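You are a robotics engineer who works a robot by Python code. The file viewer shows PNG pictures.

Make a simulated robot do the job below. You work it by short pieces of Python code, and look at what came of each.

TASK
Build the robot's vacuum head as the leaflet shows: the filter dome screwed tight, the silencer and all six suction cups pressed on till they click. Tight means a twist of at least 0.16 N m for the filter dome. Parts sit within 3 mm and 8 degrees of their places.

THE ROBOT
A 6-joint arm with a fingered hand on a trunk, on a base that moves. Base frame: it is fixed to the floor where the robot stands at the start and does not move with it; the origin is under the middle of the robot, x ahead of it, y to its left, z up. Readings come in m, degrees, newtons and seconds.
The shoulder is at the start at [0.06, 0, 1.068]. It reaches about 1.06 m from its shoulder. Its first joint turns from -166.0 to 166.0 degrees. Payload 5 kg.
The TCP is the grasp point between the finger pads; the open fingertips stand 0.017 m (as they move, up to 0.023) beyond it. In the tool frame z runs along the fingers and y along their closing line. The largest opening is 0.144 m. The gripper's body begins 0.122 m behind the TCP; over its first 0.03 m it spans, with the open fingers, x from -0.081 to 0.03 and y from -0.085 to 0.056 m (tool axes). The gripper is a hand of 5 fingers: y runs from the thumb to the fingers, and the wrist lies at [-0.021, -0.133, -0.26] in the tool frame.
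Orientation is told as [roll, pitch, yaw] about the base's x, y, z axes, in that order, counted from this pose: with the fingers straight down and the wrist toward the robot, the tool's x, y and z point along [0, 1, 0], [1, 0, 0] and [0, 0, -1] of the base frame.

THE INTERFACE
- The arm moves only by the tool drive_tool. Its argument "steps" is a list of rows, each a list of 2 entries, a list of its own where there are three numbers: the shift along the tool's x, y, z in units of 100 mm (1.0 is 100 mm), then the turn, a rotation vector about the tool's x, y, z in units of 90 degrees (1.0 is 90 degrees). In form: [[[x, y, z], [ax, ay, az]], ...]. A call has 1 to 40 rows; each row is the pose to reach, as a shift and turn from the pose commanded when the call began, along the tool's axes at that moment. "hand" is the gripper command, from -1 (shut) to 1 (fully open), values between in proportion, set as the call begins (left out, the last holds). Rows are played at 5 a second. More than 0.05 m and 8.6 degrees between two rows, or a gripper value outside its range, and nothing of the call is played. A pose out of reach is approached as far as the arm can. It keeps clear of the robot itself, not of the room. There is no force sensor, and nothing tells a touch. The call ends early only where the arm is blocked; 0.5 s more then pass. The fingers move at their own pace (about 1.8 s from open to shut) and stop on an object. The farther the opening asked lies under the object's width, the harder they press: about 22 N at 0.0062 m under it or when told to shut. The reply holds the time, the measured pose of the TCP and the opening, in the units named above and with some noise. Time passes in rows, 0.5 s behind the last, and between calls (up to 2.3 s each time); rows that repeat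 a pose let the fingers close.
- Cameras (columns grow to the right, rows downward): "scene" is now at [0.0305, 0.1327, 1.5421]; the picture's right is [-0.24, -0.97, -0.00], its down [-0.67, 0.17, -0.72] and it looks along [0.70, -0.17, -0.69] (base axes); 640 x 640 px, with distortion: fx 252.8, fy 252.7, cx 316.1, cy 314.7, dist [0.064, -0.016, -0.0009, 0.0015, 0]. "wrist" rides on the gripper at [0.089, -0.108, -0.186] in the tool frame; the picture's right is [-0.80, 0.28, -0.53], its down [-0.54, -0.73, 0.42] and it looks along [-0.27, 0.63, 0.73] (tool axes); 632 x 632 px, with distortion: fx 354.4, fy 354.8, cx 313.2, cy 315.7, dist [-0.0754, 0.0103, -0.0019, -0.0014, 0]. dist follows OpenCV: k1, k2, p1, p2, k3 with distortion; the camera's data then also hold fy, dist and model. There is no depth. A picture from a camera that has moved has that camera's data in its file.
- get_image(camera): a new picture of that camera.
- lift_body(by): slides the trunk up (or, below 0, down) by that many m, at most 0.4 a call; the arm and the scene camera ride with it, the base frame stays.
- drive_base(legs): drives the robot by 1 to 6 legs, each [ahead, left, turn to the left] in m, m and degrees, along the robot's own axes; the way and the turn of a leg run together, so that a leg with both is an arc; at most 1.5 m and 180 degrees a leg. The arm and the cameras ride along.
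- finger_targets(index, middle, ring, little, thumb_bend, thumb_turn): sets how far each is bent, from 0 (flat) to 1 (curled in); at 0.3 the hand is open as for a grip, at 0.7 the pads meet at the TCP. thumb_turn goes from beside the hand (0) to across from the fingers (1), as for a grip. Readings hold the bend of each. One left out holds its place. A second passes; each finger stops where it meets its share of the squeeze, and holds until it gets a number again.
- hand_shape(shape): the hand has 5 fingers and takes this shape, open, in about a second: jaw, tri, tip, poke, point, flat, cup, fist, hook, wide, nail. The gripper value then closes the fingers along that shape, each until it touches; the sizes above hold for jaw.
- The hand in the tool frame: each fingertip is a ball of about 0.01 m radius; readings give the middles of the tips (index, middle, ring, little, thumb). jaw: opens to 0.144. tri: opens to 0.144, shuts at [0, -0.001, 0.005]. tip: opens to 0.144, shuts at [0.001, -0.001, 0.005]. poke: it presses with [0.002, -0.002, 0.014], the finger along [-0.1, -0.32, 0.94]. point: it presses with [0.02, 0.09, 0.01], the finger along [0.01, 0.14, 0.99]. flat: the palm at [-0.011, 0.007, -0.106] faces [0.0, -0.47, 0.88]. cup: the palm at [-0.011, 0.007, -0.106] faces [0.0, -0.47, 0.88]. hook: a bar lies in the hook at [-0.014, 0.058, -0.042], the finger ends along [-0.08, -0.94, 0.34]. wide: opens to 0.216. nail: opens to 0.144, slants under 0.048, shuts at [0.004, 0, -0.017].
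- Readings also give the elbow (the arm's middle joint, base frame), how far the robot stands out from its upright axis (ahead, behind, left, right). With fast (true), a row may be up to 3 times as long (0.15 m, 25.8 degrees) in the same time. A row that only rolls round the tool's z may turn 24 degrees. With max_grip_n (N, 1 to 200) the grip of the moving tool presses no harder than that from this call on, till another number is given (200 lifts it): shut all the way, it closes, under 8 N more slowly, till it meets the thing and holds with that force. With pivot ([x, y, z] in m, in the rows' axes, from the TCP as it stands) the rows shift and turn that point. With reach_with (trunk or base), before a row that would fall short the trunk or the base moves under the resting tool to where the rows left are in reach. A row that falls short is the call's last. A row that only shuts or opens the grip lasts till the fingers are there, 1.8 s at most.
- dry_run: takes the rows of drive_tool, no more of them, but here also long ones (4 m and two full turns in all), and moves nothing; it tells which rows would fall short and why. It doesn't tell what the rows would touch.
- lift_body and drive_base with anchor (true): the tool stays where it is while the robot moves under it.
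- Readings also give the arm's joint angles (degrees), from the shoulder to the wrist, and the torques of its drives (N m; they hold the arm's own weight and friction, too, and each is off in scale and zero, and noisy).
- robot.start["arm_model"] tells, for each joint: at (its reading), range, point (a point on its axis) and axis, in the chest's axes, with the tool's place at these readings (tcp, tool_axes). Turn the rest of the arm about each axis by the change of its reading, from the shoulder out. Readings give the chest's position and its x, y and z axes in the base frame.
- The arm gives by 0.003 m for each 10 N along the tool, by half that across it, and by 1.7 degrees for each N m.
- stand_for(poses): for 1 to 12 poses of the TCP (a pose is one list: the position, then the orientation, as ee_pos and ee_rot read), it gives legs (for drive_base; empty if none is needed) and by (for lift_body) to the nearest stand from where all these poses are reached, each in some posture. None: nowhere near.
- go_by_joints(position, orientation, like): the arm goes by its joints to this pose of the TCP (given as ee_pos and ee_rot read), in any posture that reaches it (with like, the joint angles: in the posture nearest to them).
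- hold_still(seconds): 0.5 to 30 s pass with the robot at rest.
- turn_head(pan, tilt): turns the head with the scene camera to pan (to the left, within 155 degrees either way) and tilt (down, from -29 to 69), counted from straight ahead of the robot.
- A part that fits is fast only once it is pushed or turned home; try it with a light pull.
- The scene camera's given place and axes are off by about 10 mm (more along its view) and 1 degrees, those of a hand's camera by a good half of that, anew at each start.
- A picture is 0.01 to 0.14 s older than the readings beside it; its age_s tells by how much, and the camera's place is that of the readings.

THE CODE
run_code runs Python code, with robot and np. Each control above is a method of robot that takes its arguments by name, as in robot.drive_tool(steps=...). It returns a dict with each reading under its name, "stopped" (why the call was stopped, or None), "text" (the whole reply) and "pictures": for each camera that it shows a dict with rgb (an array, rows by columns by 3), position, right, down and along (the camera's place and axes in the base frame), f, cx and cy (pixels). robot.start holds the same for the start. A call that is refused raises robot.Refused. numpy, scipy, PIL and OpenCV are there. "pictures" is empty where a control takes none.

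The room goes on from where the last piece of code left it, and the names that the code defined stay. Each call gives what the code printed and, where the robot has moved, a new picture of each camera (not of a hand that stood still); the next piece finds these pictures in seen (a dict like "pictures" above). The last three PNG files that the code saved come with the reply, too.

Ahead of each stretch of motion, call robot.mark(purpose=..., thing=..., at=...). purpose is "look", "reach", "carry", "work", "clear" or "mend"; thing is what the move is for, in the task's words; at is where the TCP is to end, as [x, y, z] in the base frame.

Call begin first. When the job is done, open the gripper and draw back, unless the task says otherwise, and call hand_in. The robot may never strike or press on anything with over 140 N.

Request:
begin()

```text
The code runs in /workdir/runs/start0.
t: 0.0
ee_pos: [0.3807, -0.3375, 1.1093]
ee_rot: [0.0, 0.0, 0.0]
gripper_width: 0.1438
shape: jaw
bend: [0.3, 0.3, 0.3, 0.3, 0.3, 0.97]
fingertips: [[0.0084, 0.0804, 0.0047], [-0.0164, 0.0818, 0.0054], [-0.039, 0.0832, -0.0002], [-0.061, 0.079, -0.026], [-0.0004, -0.0827, 0.0036]]
joint angles: [62.4, -6.9, 0.0, 109.9, 15.9, 74.5, -96.2]
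joint torques: [0.54, -16.45, 1.06, -17.18, 2.27, 0.45, 0.04]
elbow: [0.0606, 0.0044, 1.4236]
trunk travel left (down, up): [-0.477, 0.113]
robot x, y, heading: [0.0018, 0.0016, -0.0]
stands out: [0.489, 0.319, 0.319, 0.427]
chest position: [0.0013, -0.0002, 1.0671]
chest axes: [[1.0, 0.0, -0.0002], [0.0, 1.0, 0.0004], [0.0002, -0.0004, 1.0]]
head pan, tilt: [-14.0, 43.9]
at 0 s; pictures: scene, wrist
```

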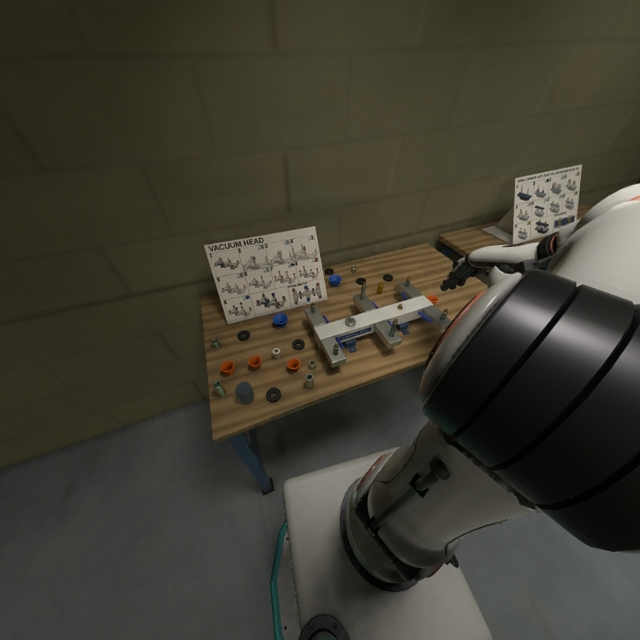

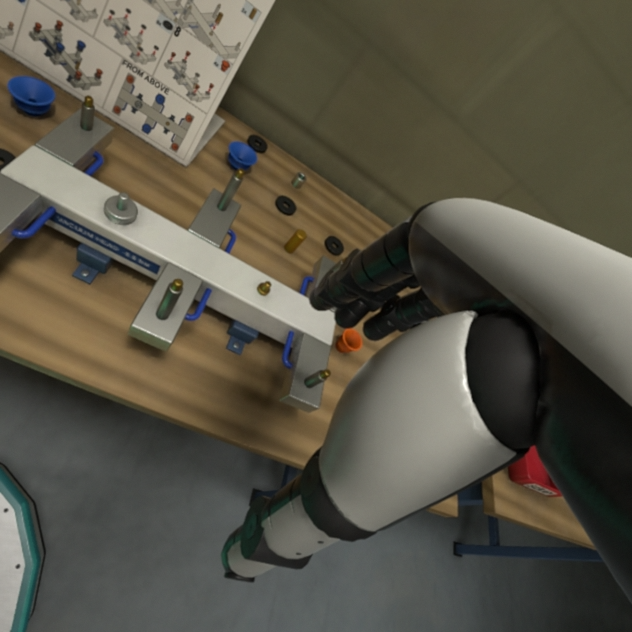

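```python
import numpy as np, cv2, json
from PIL import Image
s=robot.start
print(s.keys())
print(s['arm_model'])
for k,p in s['pictures'].items():
    print(k,{a:b for a,b in p.items() if a!='rgb'})
def crop(p,box,name,sc=4):
    im=Image.fromarray(p['rgb'] if isinstance(p,dict) else p).crop(box)
    im=im.resize((im.width*sc,im.height*sc),Image.LANCZOS); im.save(name)
crop(s['pictures']['scene'],(195,215,345,335),'a.png',8)
crop(s['pictures']['scene'],(195,250,475,450),'b.png',5)
crop(s['pictures']['wrist'],(0,0,420,420),'c.png',3)
```

```text
dict_keys(['stopped', 'text', 't', 'ee_pos', 'ee_rot', 'gripper_width', 'shape', 'bend', 'fingertips', 'joint angles', 'joint torques', 'elbow', 'trunk travel left (down, up)', 'robot x, y, heading', 'stands out', 'chest position', 'chest axes', 'head pan, tilt', 'pictures', 'arm_model'])
{'at': [62.42, -6.92, 0.0, 109.88, 15.86, 74.49, -96.19], 'range': [[-164.0, 164.0], [-84.0, 118.0], [0.0, 0.0], [2.0, 147.0], [-164.0, 164.0], [-164.0, 164.0], [-172.0, 172.0]], 'point': [[0.0599, 0.0003, -0.1714], [0.0598, 0.0004, 0.0003], [0.0539, 0.0118, 0.1056], [0.058, 0.0039, 0.3561], [0.1213, -0.1173, 0.3649], [0.2472, -0.3583, 0.3025], [0.2893, -0.3583, 0.2466]], 'axis': [[0.0002, -0.0004, -1.0], [0.8864, 0.463, 0.0], [0.0, 0.0, 0.0], [0.8864, 0.463, 0.0], [0.4512, -0.8639, -0.2238], [0.9885, -0.0934, 0.1187], [0.6018, -0.0004, -0.7986]], 'slides': [False, False, False, False, False, False, False], 'tcp': [0.3805, -0.3371, 0.0423], 'tool_axes': [[0.0001, 1.0, -0.0005], [1.0, -0.0001, 0.0], [0.0, -0.0005, -1.0]]}
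scene {'position': array([0.0305, 0.1327, 1.5421]), 'right': array([-2.420e-01, -9.703e-01, -3.000e-04]), 'down': array([-0.6735,  0.1683, -0.7198]), 'along': array([ 0.6984, -0.174 , -0.6942]), 'f': 252.8, 'cx': 316.1, 'cy': 314.7, 'fy': 252.7, 'dist': array([ 0.064 , -0.016 , -0.0009,  0.0015,  0.    ]), 'model': 'radial', 'age_s': 0.042}
wrist {'position': array([ 0.2723, -0.2494,  1.2957]), 'right': array([ 0.2846, -0.7963,  0.5338]), 'down': array([-0.7264, -0.5426, -0.4219]), 'along': array([ 0.6255, -0.2677, -0.7328]), 'f': 354.4, 'cx': 313.2, 'cy': 315.7, 'fy': 354.8, 'dist': array([-0.0754,  0.0103, -0.0019, -0.0014,  0.    ]), 'model': 'radial', 'age_s': 0.042}
at 0 s; pictures: a.png, b.png, c.png
```

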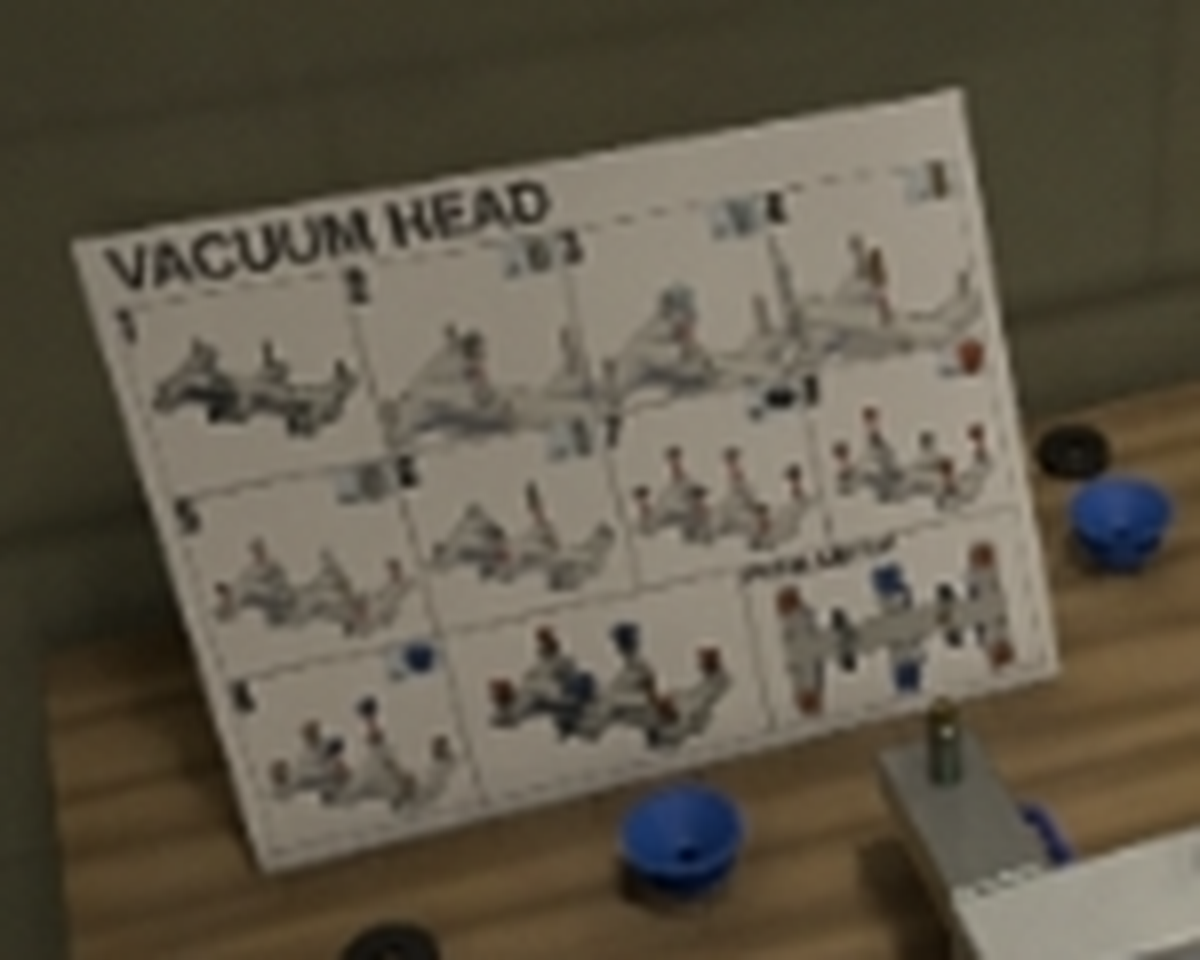

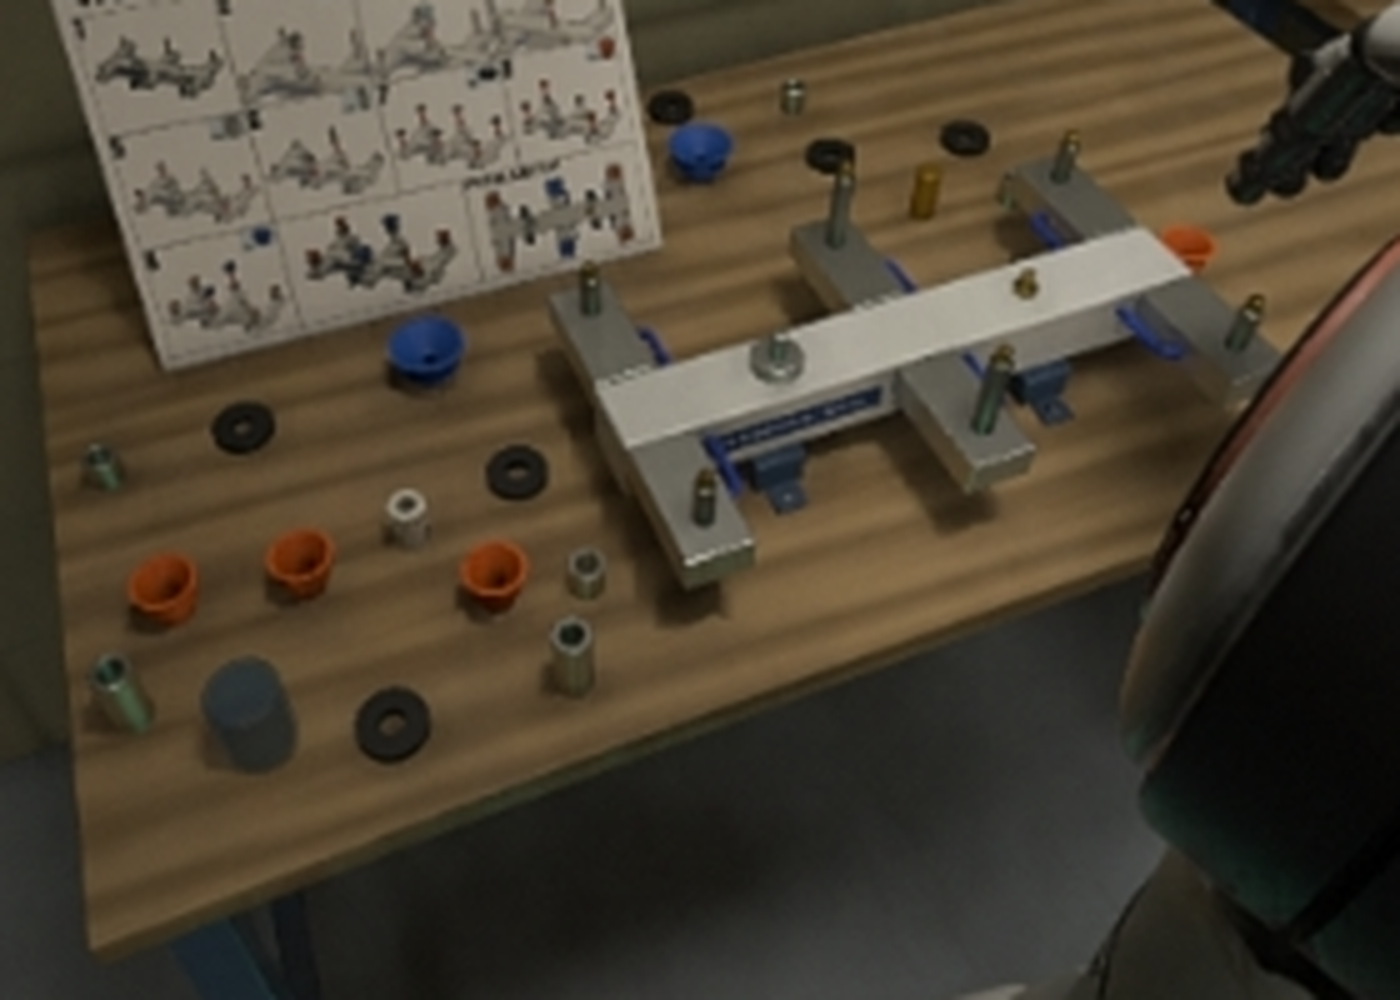

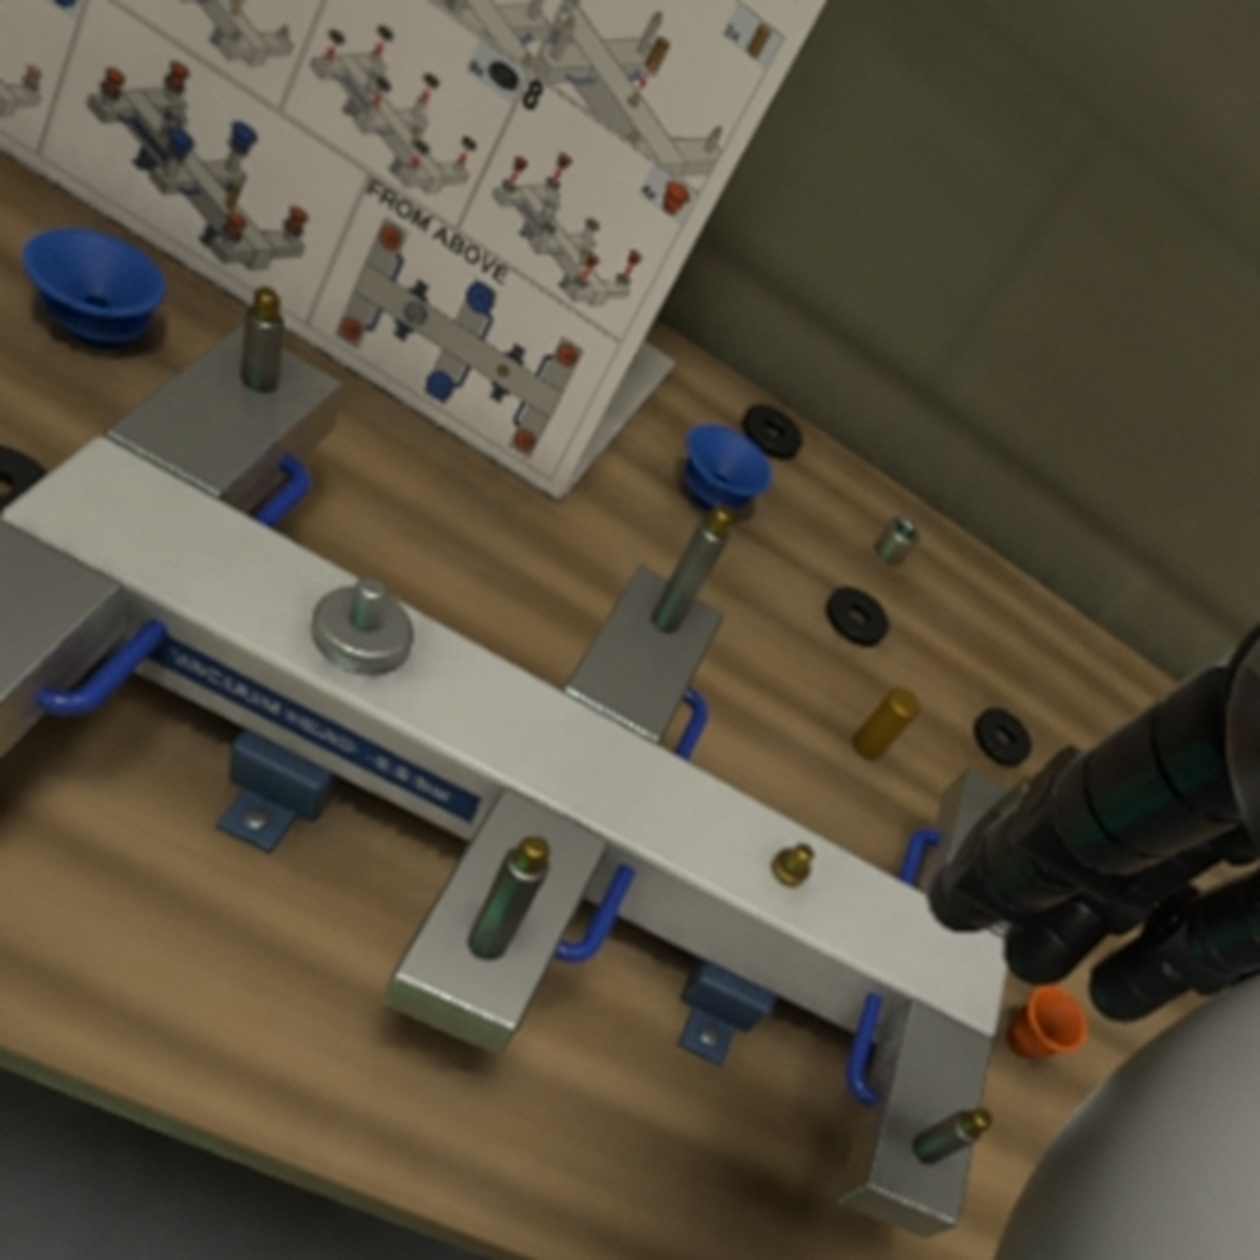

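```python
from scipy.spatial.transform import Rotation as Rot
def K(p): return np.array([[p['f'],0,p['cx']],[0,p['fy'],p['cy']],[0,0,1.]])
def CR(p): return np.stack([p['right'],p['down'],p['along']],1)
def ray(p,uv):
    n=cv2.undistortPointsIter(np.array(uv,float).reshape(-1,1,2),K(p),np.array(p['dist'],float),None,None,(3,50,1e-9)).reshape(2)
    d=CR(p)@np.array([n[0],n[1],1.]); return np.array(p['position'],float),d/np.linalg.norm(d)
def proj(p,X):
    X=np.atleast_2d(np.array(X,float)); Xc=(X-p['position'])@CR(p)
    uv,_=cv2.projectPoints(Xc,np.zeros(3),np.zeros(3),K(p),np.array(p['dist'],float)); return uv.reshape(-1,2)
def onz(p,uv,z):
    o,d=ray(p,uv); return o+d*(z-o[2])/d[2]
def tri(obs):
    A=np.zeros((3,3));b=np.zeros(3);rs=[ray(p,uv) for p,uv in obs]
    for o,d in rs:
        M=np.eye(3)-np.outer(d,d);A+=M;b+=M@o
    X=np.linalg.solve(A,b)
    return X,[round(float(np.linalg.norm(np.cross(X-o,d))),4) for o,d in rs]
S0=s['pictures']['scene'];W0=s['pictures']['wrist']
np.set_printoptions(precision=4,suppress=True,linewidth=160)
def sb(u,v): return (195+(u+.5)/5-.5,250+(v+.5)/5-.5)
def wc(u,v): return ((u+.5)/3-.5,(v+.5)/3-.5)
pairs={'stemFL':((590,272),(265,300)),'stemFM':((846,166),(720,518)),'stemNM':((1003,355),(533,852)),'stemNR':((1256,302),(980,1119)),
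'sil_nip':((1028,275),(804,853)),'stud':((778,340),(370,588)),'w1':((670,107),(772,431)),'w2':((830,155),(857,615)),'w3':((965,137),(1002,736)),'blue2':((700,143),(728,457)),'blue1':((427,342),(94,272)),'silencer':((929,170),(903,700)),'or4':((1188,240),(1056,1015)),'leafBR':((661,245),(558,497))}
for k,(a,b) in pairs.items():
    print(k,*tri([(S0,sb(*a)),(W0,wc(*b))]))
```

```text
stemFL [ 0.6342 -0.0075  0.9799] [0.01, 0.01]
stemFM [ 0.6656 -0.1957  1.0056] [0.0129, 0.0129]
stemNM [ 0.4694 -0.2178  1.0111] [0.0116, 0.0116]
stemNR [ 0.4774 -0.3893  1.0078] [0.0123, 0.0123]
sil_nip [ 0.5757 -0.3     0.9611] [0.013, 0.013]
stud [ 0.5528 -0.1123  0.9693] [0.0105, 0.0105]
w1 [ 0.9582 -0.1581  0.8661] [0.014, 0.014]
w2 [ 0.8499 -0.2734  0.8679] [0.0144, 0.0144]
w3 [ 0.8414 -0.3961  0.8691] [0.0158, 0.0158]
blue2 [ 0.8599 -0.1558  0.8957] [0.0134, 0.0134]
blue1 [0.6742 0.1022 0.8998] [0.0122, 0.0122]
silencer [ 0.7596 -0.3183  0.909 ] [0.0144, 0.0144]
or4 [ 0.6109 -0.454   0.9292] [0.0151, 0.0151]
leafBR [ 0.7687 -0.0981  0.8697] [0.0132, 0.0132]
at 0 s; pictures: none, as the robot has not moved
```

```python
R0=np.array([[0,1,0],[1,0,0],[0,0,-1.]])
def RR(rpy): return Rot.from_euler('xyz',rpy,degrees=True).as_matrix()@R0
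def RPY(R): return Rot.from_matrix(R@R0.T).as_euler('xyz',degrees=True)
for k,uv,z in [('leafBL',(165,368),.868),('leafBR',(661,245),.868),('tabNL',(92,950),.866),('tabFL',(28,235),.866),('tabN2',(1150,555),.866),('filter',(407,535),.868),('dome',(257,742),.868),('ss1',(110,483),.868),('ss2',(587,588),.868),('ss3',(793,107),.868),('ls1',(137,720),.868),('ls2',(574,685),.868),
  ('w4',(243,427),.87),('w5',(517,472),.87),('w6',(393,724),.87),('w1',(670,107),.87),('w2',(830,155),.87),('w3',(965,137),.87),('o1',(163,580),.895),('o2',(300,555),.895),('o3',(493,566),.895),('b1',(427,342),.895)]:
    print(k,onz(S0,sb(*uv),z))
for uv in [(204,245),(315,226)]: print(ray(S0,uv))
crop(S0,(330,235,500,375),'a.png',7)
crop(W0,(270,200,450,420),'b.png',5)
print(robot.dry_run(steps=[[[5.0,1.2,0],[0,0,0]]])['text'])
```

```text
leafBL [0.7438 0.2916 0.868 ]
leafBR [ 0.7905 -0.102   0.868 ]
tabNL [0.3345 0.3245 0.866 ]
tabFL [0.93   0.3999 0.866 ]
tabN2 [ 0.4207 -0.3224  0.866 ]
filter [0.5488 0.1389 0.868 ]
dome [0.4258 0.2399 0.868 ]
ss1 [0.6413 0.3269 0.868 ]
ss2 [0.4802 0.0341 0.868 ]
ss3 [ 0.9513 -0.2748  0.868 ]
ls1 [0.4569 0.3057 0.868 ]
ls2 [0.4163 0.0572 0.868 ]
w4 [0.6689 0.2383 0.87  ]
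w5 [0.5817 0.0592 0.87  ]
w6 [0.4165 0.1637 0.87  ]
w1 [ 0.9768 -0.163   0.87  ]
w2 [ 0.8702 -0.2798  0.87  ]
w3 [ 0.8655 -0.4061  0.87  ]
o1 [0.5311 0.2858 0.895 ]
o2 [0.5291 0.2046 0.895 ]
o3 [0.4918 0.0904 0.895 ]
b1 [0.6965 0.102  0.895 ]
(array([0.0305, 0.1327, 1.5421]), array([ 0.8777,  0.1819, -0.4434]))
(array([0.0305, 0.1327, 1.5421]), array([ 0.882 , -0.2155, -0.419 ]))
would fall short: row 1 (row 1: the arm would meet the robot's body; short by 0.35 m and 0.0 degrees; another posture of the arm reaches the last pose; with reach_with the robot looks for a place from which the rows are in reach)
fingertips at the last pose, as now bent (base frame): [[0.582, 0.171, 1.105], [0.583, 0.146, 1.104], [0.584, 0.123, 1.11], [0.581, 0.101, 1.136], [0.418, 0.162, 1.107]]
at 0 s; pictures: scene, wrist, a.png, b.png
```

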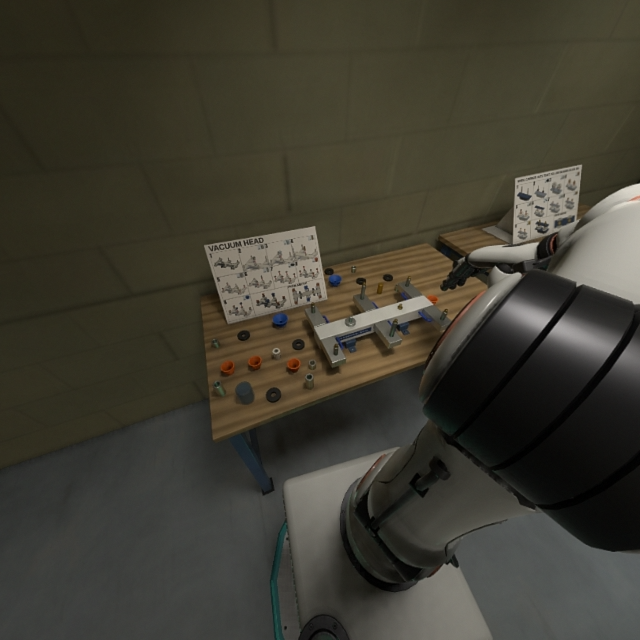

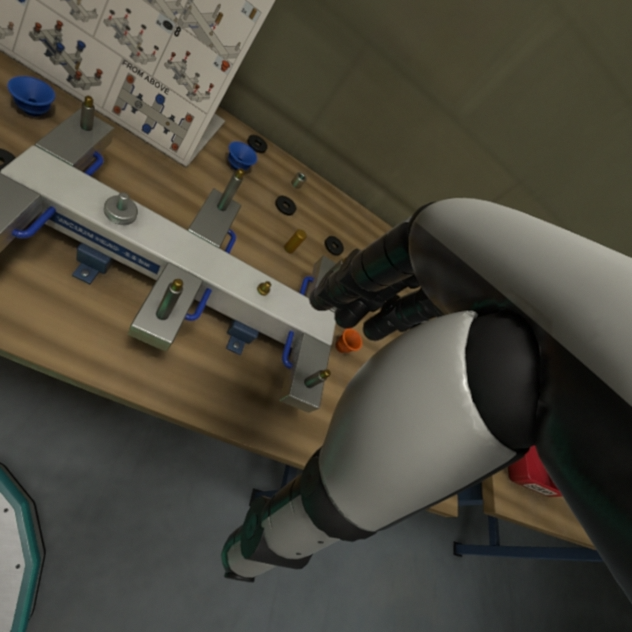

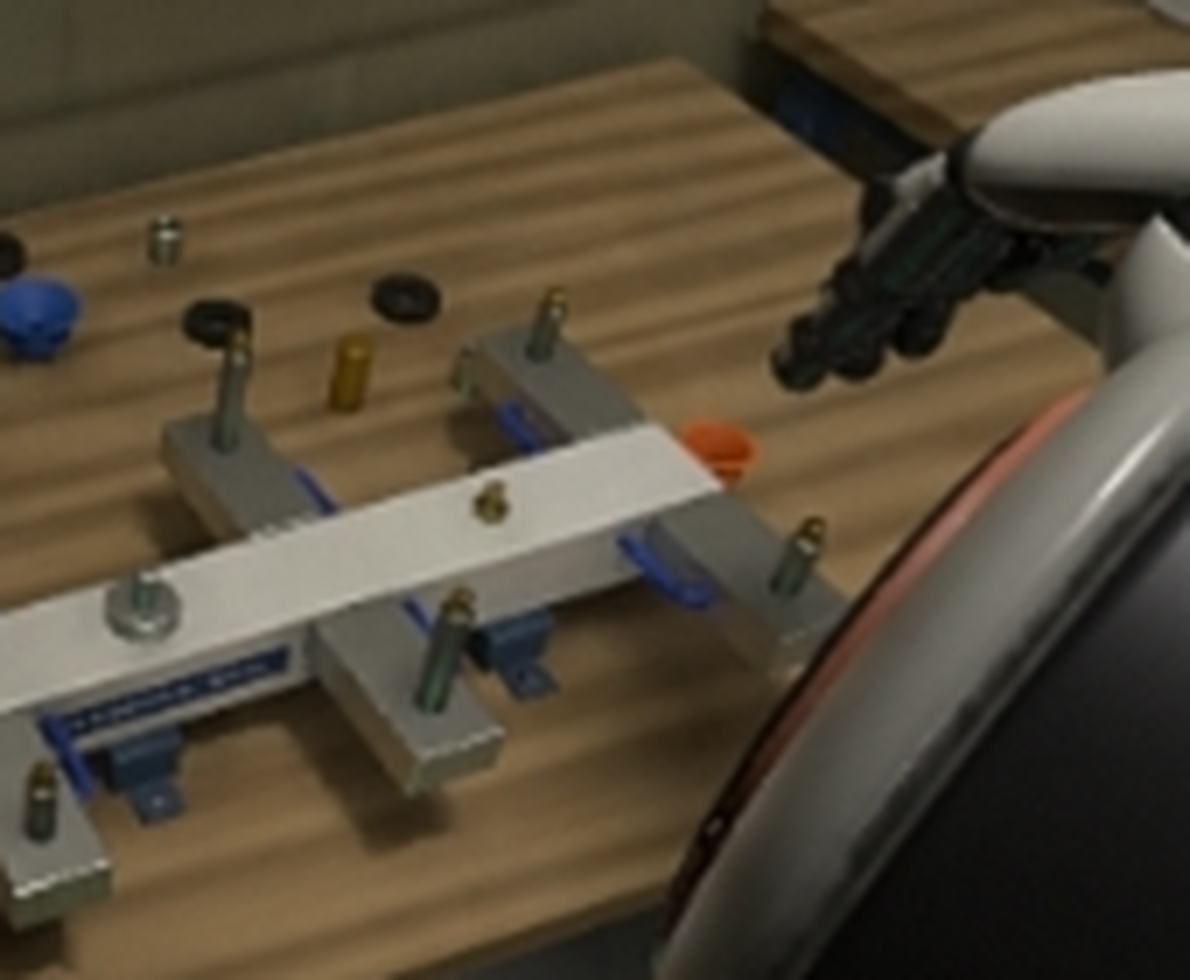

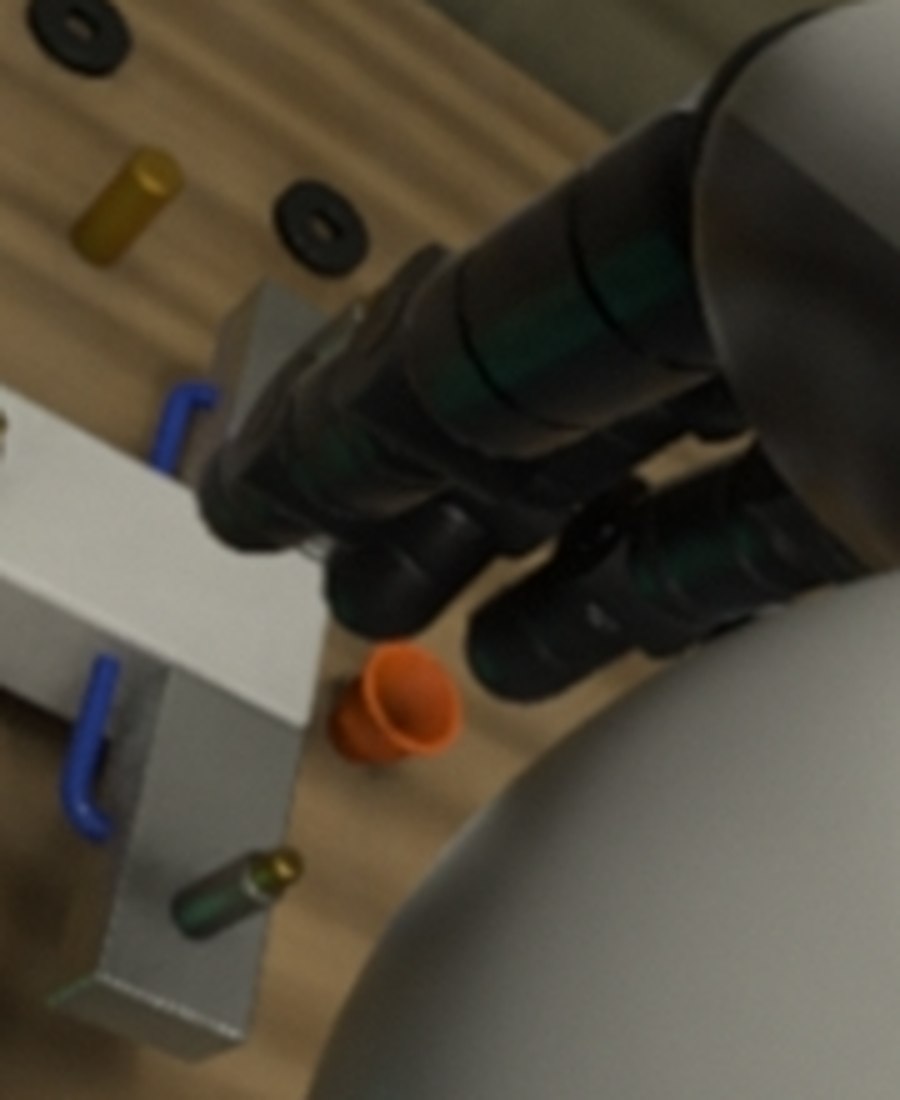

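```python
from scipy.optimize import least_squares
AM=s['arm_model']; q0=np.array(AM['at']); AX=np.array(AM['axis']); PT=np.array(AM['point']); JI=[0,1,3,4,5,6]
RG=np.array(AM['range'])
def fk(q,all=False):
    R=np.eye(3);t=np.zeros(3);pts=[]
    for i in JI:
        pts.append(R@PT[i]+t)
        Ri=Rot.from_rotvec(AX[i]/np.linalg.norm(AX[i])*np.radians(q[i]-q0[i])).as_matrix()
        t=t+R@(PT[i]-Ri@PT[i]);R=R@Ri
    out=(R@np.array(AM['tcp'])+t,R@np.array(AM['tool_axes']).T)
    return out+(np.array(pts),) if all else out
def ik(p,R,qi,chest=(0,0,1.0671)):
    def f(x):
        q=np.zeros(7);q[JI]=x;a,b=fk(q)
        return np.r_[(a+chest-p)*10,Rot.from_matrix(b@R.T).as_rotvec()]
    r=least_squares(f,np.clip(np.array(qi)[JI],RG[JI,0]+.01,RG[JI,1]-.01),bounds=(RG[JI,0],RG[JI,1]),x_scale=50)
    q=np.zeros(7);q[JI]=r.x;return q,np.linalg.norm(r.fun)
def ikpath(p0,Ra,p1,Rb,qi,chest=(0,0,1.0671),n=8):
    q=qi;rv=Rot.from_matrix(Rb@Ra.T).as_rotvec()
    for t in np.linspace(0,1,n+1)[1:]:
        q,e=ik(p0+(np.array(p1)-p0)*t,Rot.from_rotvec(rv*t).as_matrix()@Ra,q,chest)
    return q,e
P0=np.array(s['ee_pos'])
for ch in [1.0671,1.17]:
  for p in [(.5,-.2,1.11),(.5,0,1.11),(.5,.16,1.11),(.55,.14,.88),(.42,.05,.88),(.42,.24,.9),(.64,.33,.88),(.45,-.02,1.0),(.47,-.22,1.04),(.47,-.39,1.03),(.66,-.2,1.04),(.97,-.16,.875),(.87,-.4,.875)]:
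    q,e=ikpath(P0,R0,p,R0,q0,(0,0,ch)); print(ch,p,q.round(0),round(e,3))
```

```text
1.0671 (0.5, -0.2, 1.11) [ 36. -11.   0. 114.  12.  58. -64.] 0.0
1.0671 (0.5, 0, 1.11) [  4. -23.   0. 124.  -9.  49. -19.] 0.0
1.0671 (0.5, 0.16, 1.11) [-24. -18.   0. 120. -34.  53.  20.] 0.0
1.0671 (0.55, 0.14, 0.88) [-18.   5.   0. 132. -62.  15.  68.] 0.0
1.0671 (0.42, 0.05, 0.88) [ -7. -13.   0. 147. -18.  22.  12.] 0.185
1.0671 (0.42, 0.24, 0.9) [-44.  -7.   0. 142. -67.  34.  84.] 0.0
1.0671 (0.64, 0.33, 0.88) [-35.  27.   0. 101. -55.  32.  64.] 0.0
1.0671 (0.45, -0.02, 1.0) [  9. -27.   0. 143.   3.  33. -26.] 0.0
1.0671 (0.47, -0.22, 1.04) [ 41. -10.   0. 123.  22.  51. -75.] 0.0
1.0671 (0.47, -0.39, 1.03) [ 56.  10.   0. 102.  23.  61. -93.] 0.0
1.0671 (0.66, -0.2, 1.04) [ 25.  13.   0.  97.  13.  45. -52.] 0.0
1.0671 (0.97, -0.16, 0.875) [ 13.  80.   0.  12.  -4.  54. -31.] 0.115
1.0671 (0.87, -0.4, 0.875) [ 32.  80.   0.  12.   6.  61. -55.] 0.11
1.17 (0.5, -0.2, 1.11) [ 36.  -7.   0. 124.  25.  43. -72.] 0.0
1.17 (0.5, 0, 1.11) [  4. -19.   0. 135.  -2.  31. -16.] 0.0
1.17 (0.5, 0.16, 1.11) [-24. -14.   0. 131. -38.  36.  35.] 0.0
1.17 (0.55, 0.14, 0.88) [-18.  20.   0. 133.  55. -16. -31.] 0.0
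1.17 (0.42, 0.05, 0.88) [ -7.   7.   0. 147. -70.   5.  73.] 0.235
1.17 (0.42, 0.24, 0.9) [ -44.   10.    0.  144. -103.   29.  126.] 0.0
1.17 (0.64, 0.33, 0.88) [-35.  38.   0. 102. -74.  25.  88.] 0.0
1.17 (0.45, -0.02, 1.0) [  9. -13.   0. 147.  19.  17. -35.] 0.07
1.17 (0.47, -0.22, 1.04) [ 41.  -3.   0. 131.  40.  37. -89.] 0.0
1.17 (0.47, -0.39, 1.03) [  56.   17.    0.  109.   35.   49. -102.] 0.0
1.17 (0.66, -0.2, 1.04) [ 25.  19.   0. 104.  27.  31. -61.] 0.0
1.17 (0.97, -0.16, 0.875) [ 13.  87.   0.  12.  -1.  45. -30.] 0.114
1.17 (0.87, -0.4, 0.875) [ 32.  87.   0.  12.  11.  53. -56.] 0.108
at 0 s; pictures: none, as the robot has not moved
```

```python
CMD={'p':np.array([0.3805,-0.3374,1.1093]),'R':R0.copy()}
def row(p,R):
    return [list(map(float,CMD['R'].T@(np.array(p)-CMD['p'])/0.1)),list(map(float,Rot.from_matrix(CMD['R'].T@R).as_rotvec()/(np.pi/2)))]
def dry(*poses):
    r=robot.dry_run(steps=[row(p,RR(o) if np.ndim(o)==1 else o) for p,o in poses]); return r['text'].split('fingertips')[0].strip()
d=np.array([.12,.5,0]);d/=np.linalg.norm(d)
print(ikpath(P0,R0,P0+d*.164,R0,q0))
for x in [.52,.55,.58,.62]:
    print(x,ikpath(P0,R0,(x,0,1.11),R0,q0)[0].round(0),dry(((x,-.3,1.11),(0,0,0)),((x,0,1.11),(0,0,0)),((x,.2,1.11),(0,0,0))))
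for z in [.75,.8,.85]: print(z,onz(S0,(284,482),z),onz(S0,(398,447),z))
print(onz(S0,(267,492),0),onz(S0,(283,522),.3),onz(W0,(455,552),0),onz(W0,(600,556),0),onz(W0,(255,497),0),onz(W0,(5,465),.3),onz(W0,(44,540),.3))
```

```text
(array([ 41.4992, -24.1227,   0.    , 124.7066,  12.5225,  63.0991, -70.8194]), np.float64(1.1322846132258778e-11))
0.52 [  4. -20.   0. 121.  -9.  48. -18.] every row is in reach
0.55 [  3. -15.   0. 117.  -9.  47. -18.] every row is in reach
0.58 [  3. -10.   0. 113.  -9.  47. -17.] every row is in reach
0.62 [  3.  -3.   0. 106.  -9.  47. -17.] every row is in reach
0.75 [0.2303 0.1709 0.75  ] [ 0.2362 -0.1615  0.75  ]
0.8 [0.2176 0.1685 0.8   ] [ 0.2232 -0.1429  0.8   ]
0.85 [0.205  0.1661 0.85  ] [ 0.2103 -0.1243  0.85  ]
[0.3992 0.2957 0.    ] [0.2208 0.2148 0.3   ] [ 0.6519 -1.837   0.    ] [ 1.0352 -3.3742  0.    ] [ 0.5173 -0.769   0.    ] [ 0.2938 -0.0897  0.3   ] [ 0.2012 -0.2412  0.3   ]
at 0 s; pictures: scene, wrist
```

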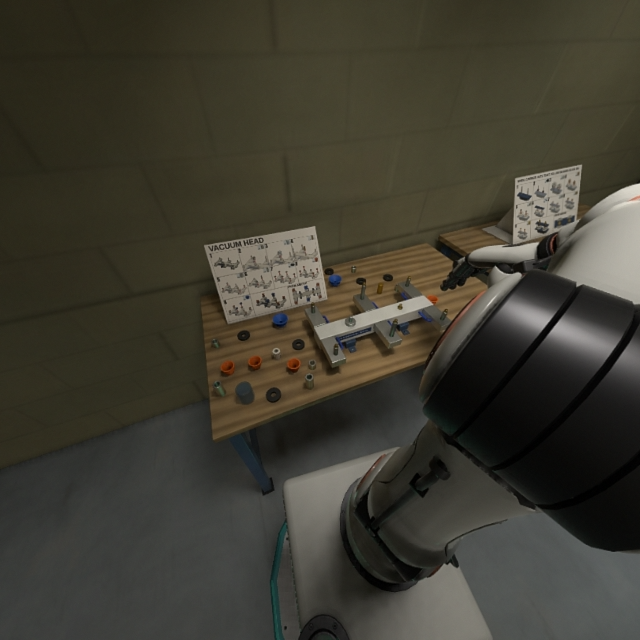

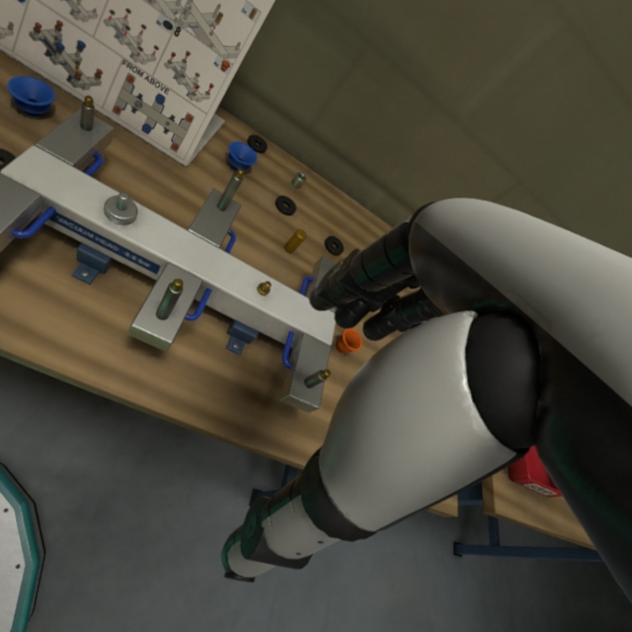

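```python
import time
t0=time.time()
rs=[robot.get_image(camera='wrist') for _ in range(6)]
print(time.time()-t0)
print(rs[0].keys()); print(rs[0]['text'])
for r in rs:
    p=r['pictures']['wrist']; print(r.get('t'),r.get('ee_pos'),r.get('ee_rot'),p['position'],p['along'],p['right'])
ims=np.array([r['pictures']['wrist']['rgb'] for r in rs],float)
print(ims.std(0).mean())
```

```text
2.163926362991333
dict_keys(['stopped', 'text', 'taken', 'pictures'])
taken
None None None [ 0.2723 -0.2494  1.2957] [ 0.6255 -0.2677 -0.7328] [ 0.2846 -0.7963  0.5338]
None None None [ 0.2723 -0.2494  1.2957] [ 0.6255 -0.2677 -0.7328] [ 0.2846 -0.7963  0.5338]
None None None [ 0.2723 -0.2494  1.2957] [ 0.6255 -0.2677 -0.7328] [ 0.2846 -0.7963  0.5338]
None None None [ 0.2723 -0.2494  1.2957] [ 0.6255 -0.2677 -0.7328] [ 0.2846 -0.7963  0.5338]
None None None [ 0.2723 -0.2494  1.2957] [ 0.6255 -0.2677 -0.7328] [ 0.2846 -0.7963  0.5338]
None None None [ 0.2723 -0.2494  1.2957] [ 0.6255 -0.2677 -0.7328] [ 0.2846 -0.7963  0.5338]
2.0436994785085743
at 0 s; pictures: none, as the robot has not moved
```

```python
from scipy.interpolate import PchipInterpolator
LOG=[];PICS={}
def asR(o): return RR(o) if np.ndim(o)==1 else np.array(o)
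def plan(wps,v=0.04,w=7.0,blend=0.03,ramp=2.0):
    # wps: list of (p,o[,v]); polyline with rounded corners, eased ends; v in m/row, w in deg/row
    Ps=[CMD['p']];Rs=[CMD['R']];V=[]
    for wp in wps:
        Ps.append(np.array(wp[0],float));Rs.append(Rs[-1] if wp[1] is None else asR(wp[1]));V.append(wp[2] if len(wp)>2 else v)
    dt=0.05;PP=[];RV=[];ref=Rs[0]
    rv=[Rot.from_matrix(R@ref.T).as_rotvec() for R in Rs]
    for i in range(len(V)):
        T=max(np.linalg.norm(Ps[i+1]-Ps[i])/V[i],np.degrees(np.linalg.norm(rv[i+1]-rv[i]))/w,dt)
        n=int(np.ceil(T/dt))
        for t in np.arange(1,n+1)/n:
            PP.append(Ps[i]+(Ps[i+1]-Ps[i])*t);RV.append(rv[i]+(rv[i+1]-rv[i])*t)
    X=np.c_[np.array(PP),np.array(RV)];k=max(1,int(ramp/dt))
    X=np.vstack([np.tile(np.r_[Ps[0],0,0,0],(k,1)),X,np.tile(X[-1],(k-1,1))])
    X=np.stack([np.convolve(X[:,j],np.ones(k)/k,'valid') for j in range(6)],1)
    n=max(1,int(np.ceil((len(X)-1)*dt)));idx=np.linspace(0,len(X)-1,n+1)[1:]
    Y=np.stack([np.interp(idx,np.arange(len(X)),X[:,j]) for j in range(6)],1)
    return [(y[:3],Rot.from_rotvec(y[3:]).as_matrix()@ref) for y in Y]
LAST={'r':s}
def show(r):
    p=np.array(r['ee_pos']);R=RR(r['ee_rot'])
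    print('t',r['t'],'pos',p,'rot',r['ee_rot'],'| err mm',((p-CMD['p'])*1e3).round(1),'deg',np.degrees(Rot.from_matrix(R@CMD['R'].T).as_rotvec()).round(2),'| w',r['gripper_width'],'stopped',r['stopped'])
    print('   q',r['joint angles'],'tq',r['joint torques'],'base',r['robot x, y, heading'],'chest z',r['chest position'][2])
def play(poses,quiet=False,**kw):
    for i in range(0,len(poses),40):
        ch=poses[i:i+40]
        r=robot.drive_tool(steps=[row(p,R) for p,R in ch],**kw)
        CMD['p'],CMD['R']=np.array(ch[-1][0]),np.array(ch[-1][1]);LAST['r']=r
        LOG.append((CMD['p'].copy(),CMD['R'].copy(),{k:v for k,v in r.items() if k!='pictures'}))
        if r['stopped'] or np.linalg.norm(np.array(r['ee_pos'])-CMD['p'])>0.02:
            print('!!!',r['text']);show(r);raise RuntimeError('stopped')
    if not quiet: show(r)
    return r
def go(wps,v=0.04,w=7.0,ramp=2.0,check=True,**kw):
    poses=plan(wps,v,w,ramp=ramp)
    if check:
        t=robot.dry_run(steps=[row(p,R) for p,R in poses[:40]])['text']
        if 'every row is in reach' not in t: print(t);raise RuntimeError('reach')
    return play(poses,**kw)
def snap(name,cam='wrist',n=4):
    ps=[robot.get_image(camera=cam)['pictures'][cam] for _ in range(n)]
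    p=dict(ps[-1]);p['rgb']=np.mean([q['rgb'] for q in ps],0).round().astype(np.uint8)
    r=LAST['r'];p['ee']=np.array(r['ee_pos']);p['eR']=RR(r['ee_rot']);p['cp']=CMD['p'].copy();p['cR']=CMD['R'].copy();p['tips']=np.array(r['fingertips']);p['rd']={k:v for k,v in r.items() if k!='pictures'}
    PICS[name]=p;return p
snap('w0');snap('s0','scene')
robot.mark(purpose='look',thing='leaflet and vacuum head, on the way to the filter',at=[0.52,-0.2,1.10])
r=go([((0.52,-0.22,1.10),(0,0,-15))])
print(r['text'])
p=snap('w1');crop(p,(0,0,632,632),'a.png',2)
```

```text
t 1.9 pos [ 0.5219 -0.2203  1.1008] rot [-0.4, 0.0, -14.9] | err mm [ 1.9 -0.3  0.8] deg [-0.39  0.1   0.1 ] | w 0.1437 stopped None
   q [32.1, -9.7, 0.0, 113.8, 2.7, 47.9, -38.1] tq [0.72, -16.47, 0.82, -18.51, 0.9, -1.53, -0.03] base [0.0018, 0.0016, -0.0] chest z 1.0671
t: 1.9
ee_pos: [0.5219, -0.2203, 1.1008]
ee_rot: [-0.4, 0.0, -14.9]
gripper_width: 0.1437
shape: jaw
bend: [0.3, 0.3, 0.3, 0.3, 0.3, 0.97]
fingertips: [[0.0084, 0.0804, 0.0047], [-0.0164, 0.0818, 0.0054], [-0.039, 0.0832, -0.0002], [-0.061, 0.079, -0.026], [-0.0004, -0.0827, 0.0036]]
joint angles: [32.1, -9.7, 0.0, 113.8, 2.7, 47.9, -38.1]
joint torques: [0.72, -16.47, 0.82, -18.51, 0.9, -1.53, -0.03]
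elbow: [0.0415, 0.0095, 1.4217]
joints allow a turn about the tool's z of: [150.0, -100.0]
trunk travel left (down, up): [-0.477, 0.113]
robot x, y, heading: [0.0018, 0.0016, -0.0]
stands out: [0.625, 0.319, 0.319, 0.319]
chest position: [0.0016, 0.0001, 1.0671]
chest axes: [[1.0, 0.0, -0.0004], [0.0, 1.0, 0.0001], [0.0004, -0.0001, 1.0]]
head pan, tilt: [-14.0, 43.9]
at 2 s; pictures: scene, wrist, a.png
```

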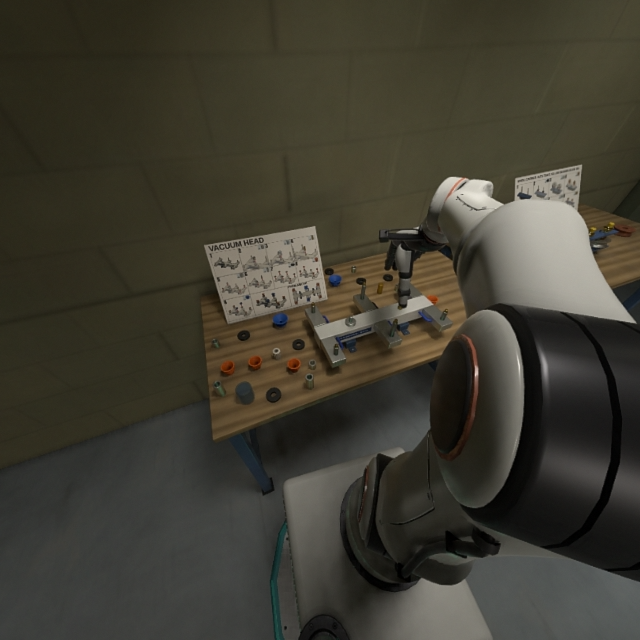

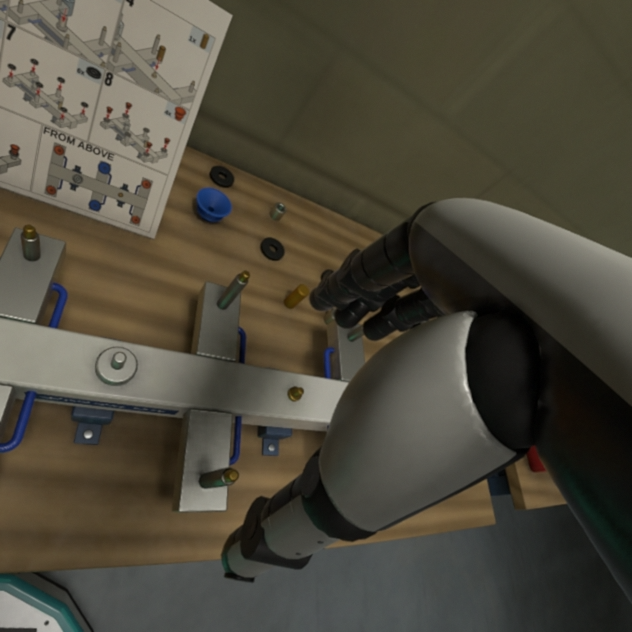

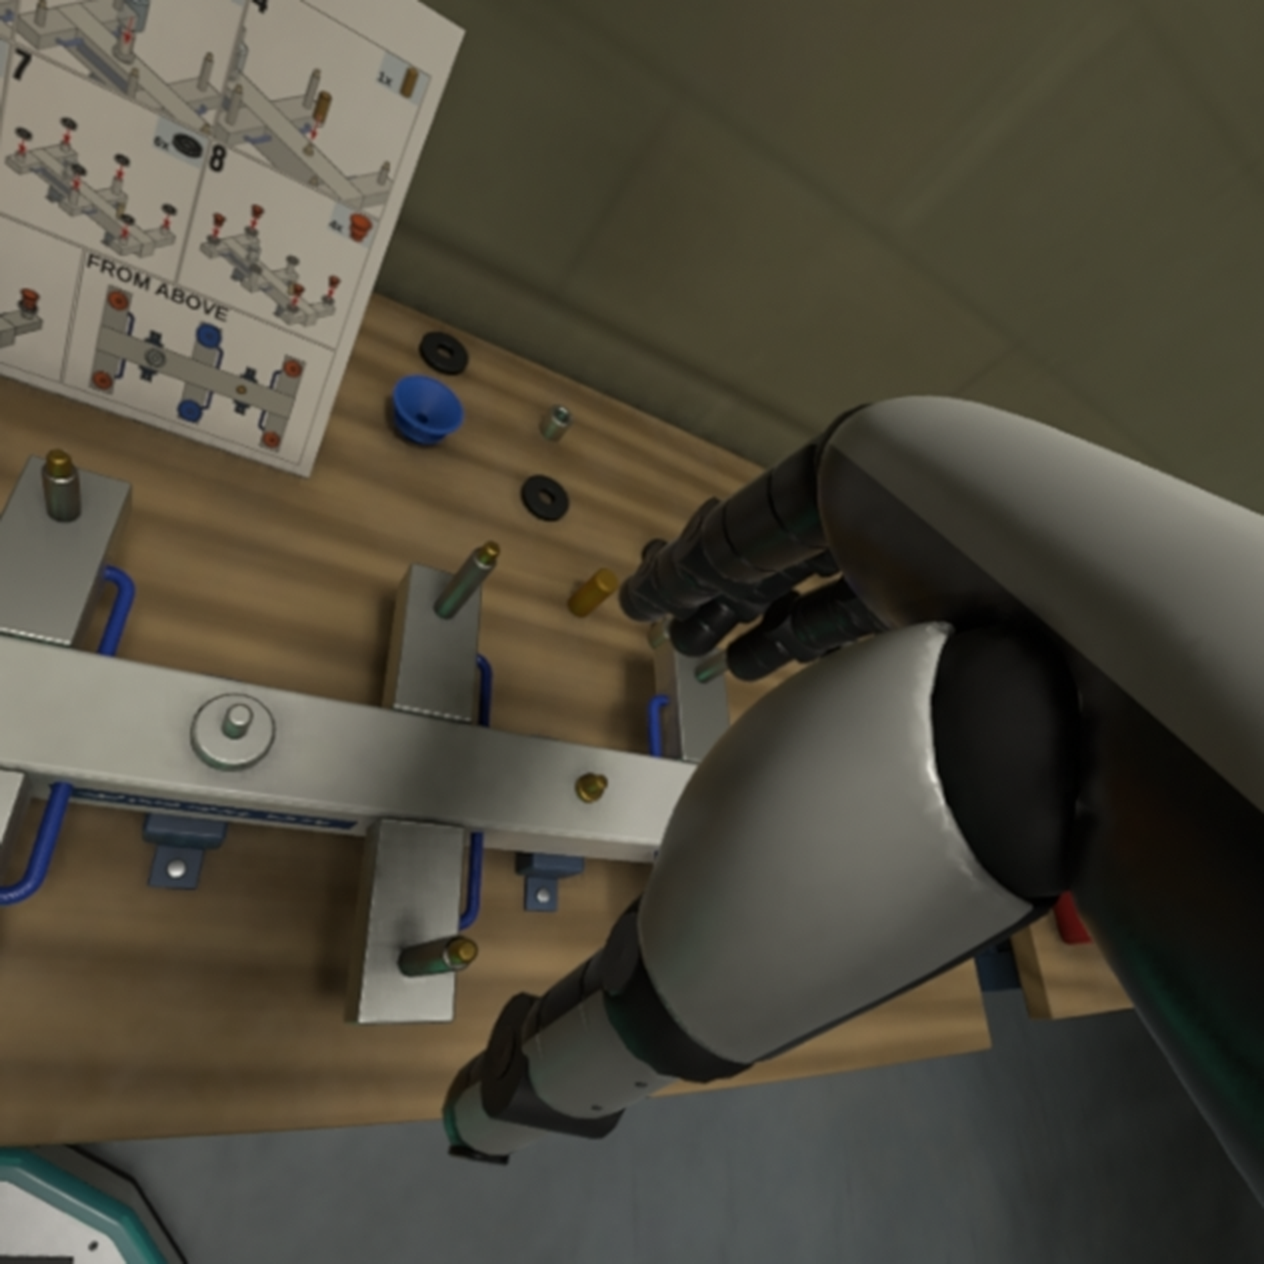

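```python
snap('s1','scene')
robot.mark(purpose='look',thing='leaflet and vacuum head, on the way to the filter',at=[0.53,0.0,1.10])
r=go([((0.53,0.0,1.10),(0,0,-12))])
p=snap('w2');crop(p,(0,0,632,632),'a.png',2)
for k in ['w0','w1','w2']:
    p=PICS[k];print(p['eR'].T@(p['position']-p['ee']),(p['eR'].T@CR(p)).T.ravel())
```

```text
t 3.9 pos [0.5297 0.0013 1.1006] rot [-0.1, 0.1, -12.2] | err mm [-0.3  1.3  0.6] deg [-0.08  0.12 -0.2 ] | w 0.1437 stopped None
   q [-1.3, -18.2, 0.0, 121.2, -24.9, 48.3, 7.3] tq [1.19, -12.19, 1.49, -19.09, -0.46, -1.86, 0.05] base [0.0018, 0.0016, -0.0] chest z 1.0668
[ 0.0881 -0.1084 -0.1864] [-0.7963  0.2846 -0.5338 -0.5426 -0.7264  0.4219 -0.2677  0.6255  0.7328]
[ 0.0895 -0.1077 -0.1854] [-0.798   0.2825 -0.5324 -0.54   -0.7277  0.4231 -0.2678  0.6251  0.7332]
[ 0.0881 -0.1085 -0.1859] [-0.7945  0.2866 -0.5354 -0.5457 -0.7237  0.4225 -0.2665  0.6278  0.7313]
at 4 s; pictures: scene, wrist, a.png
```

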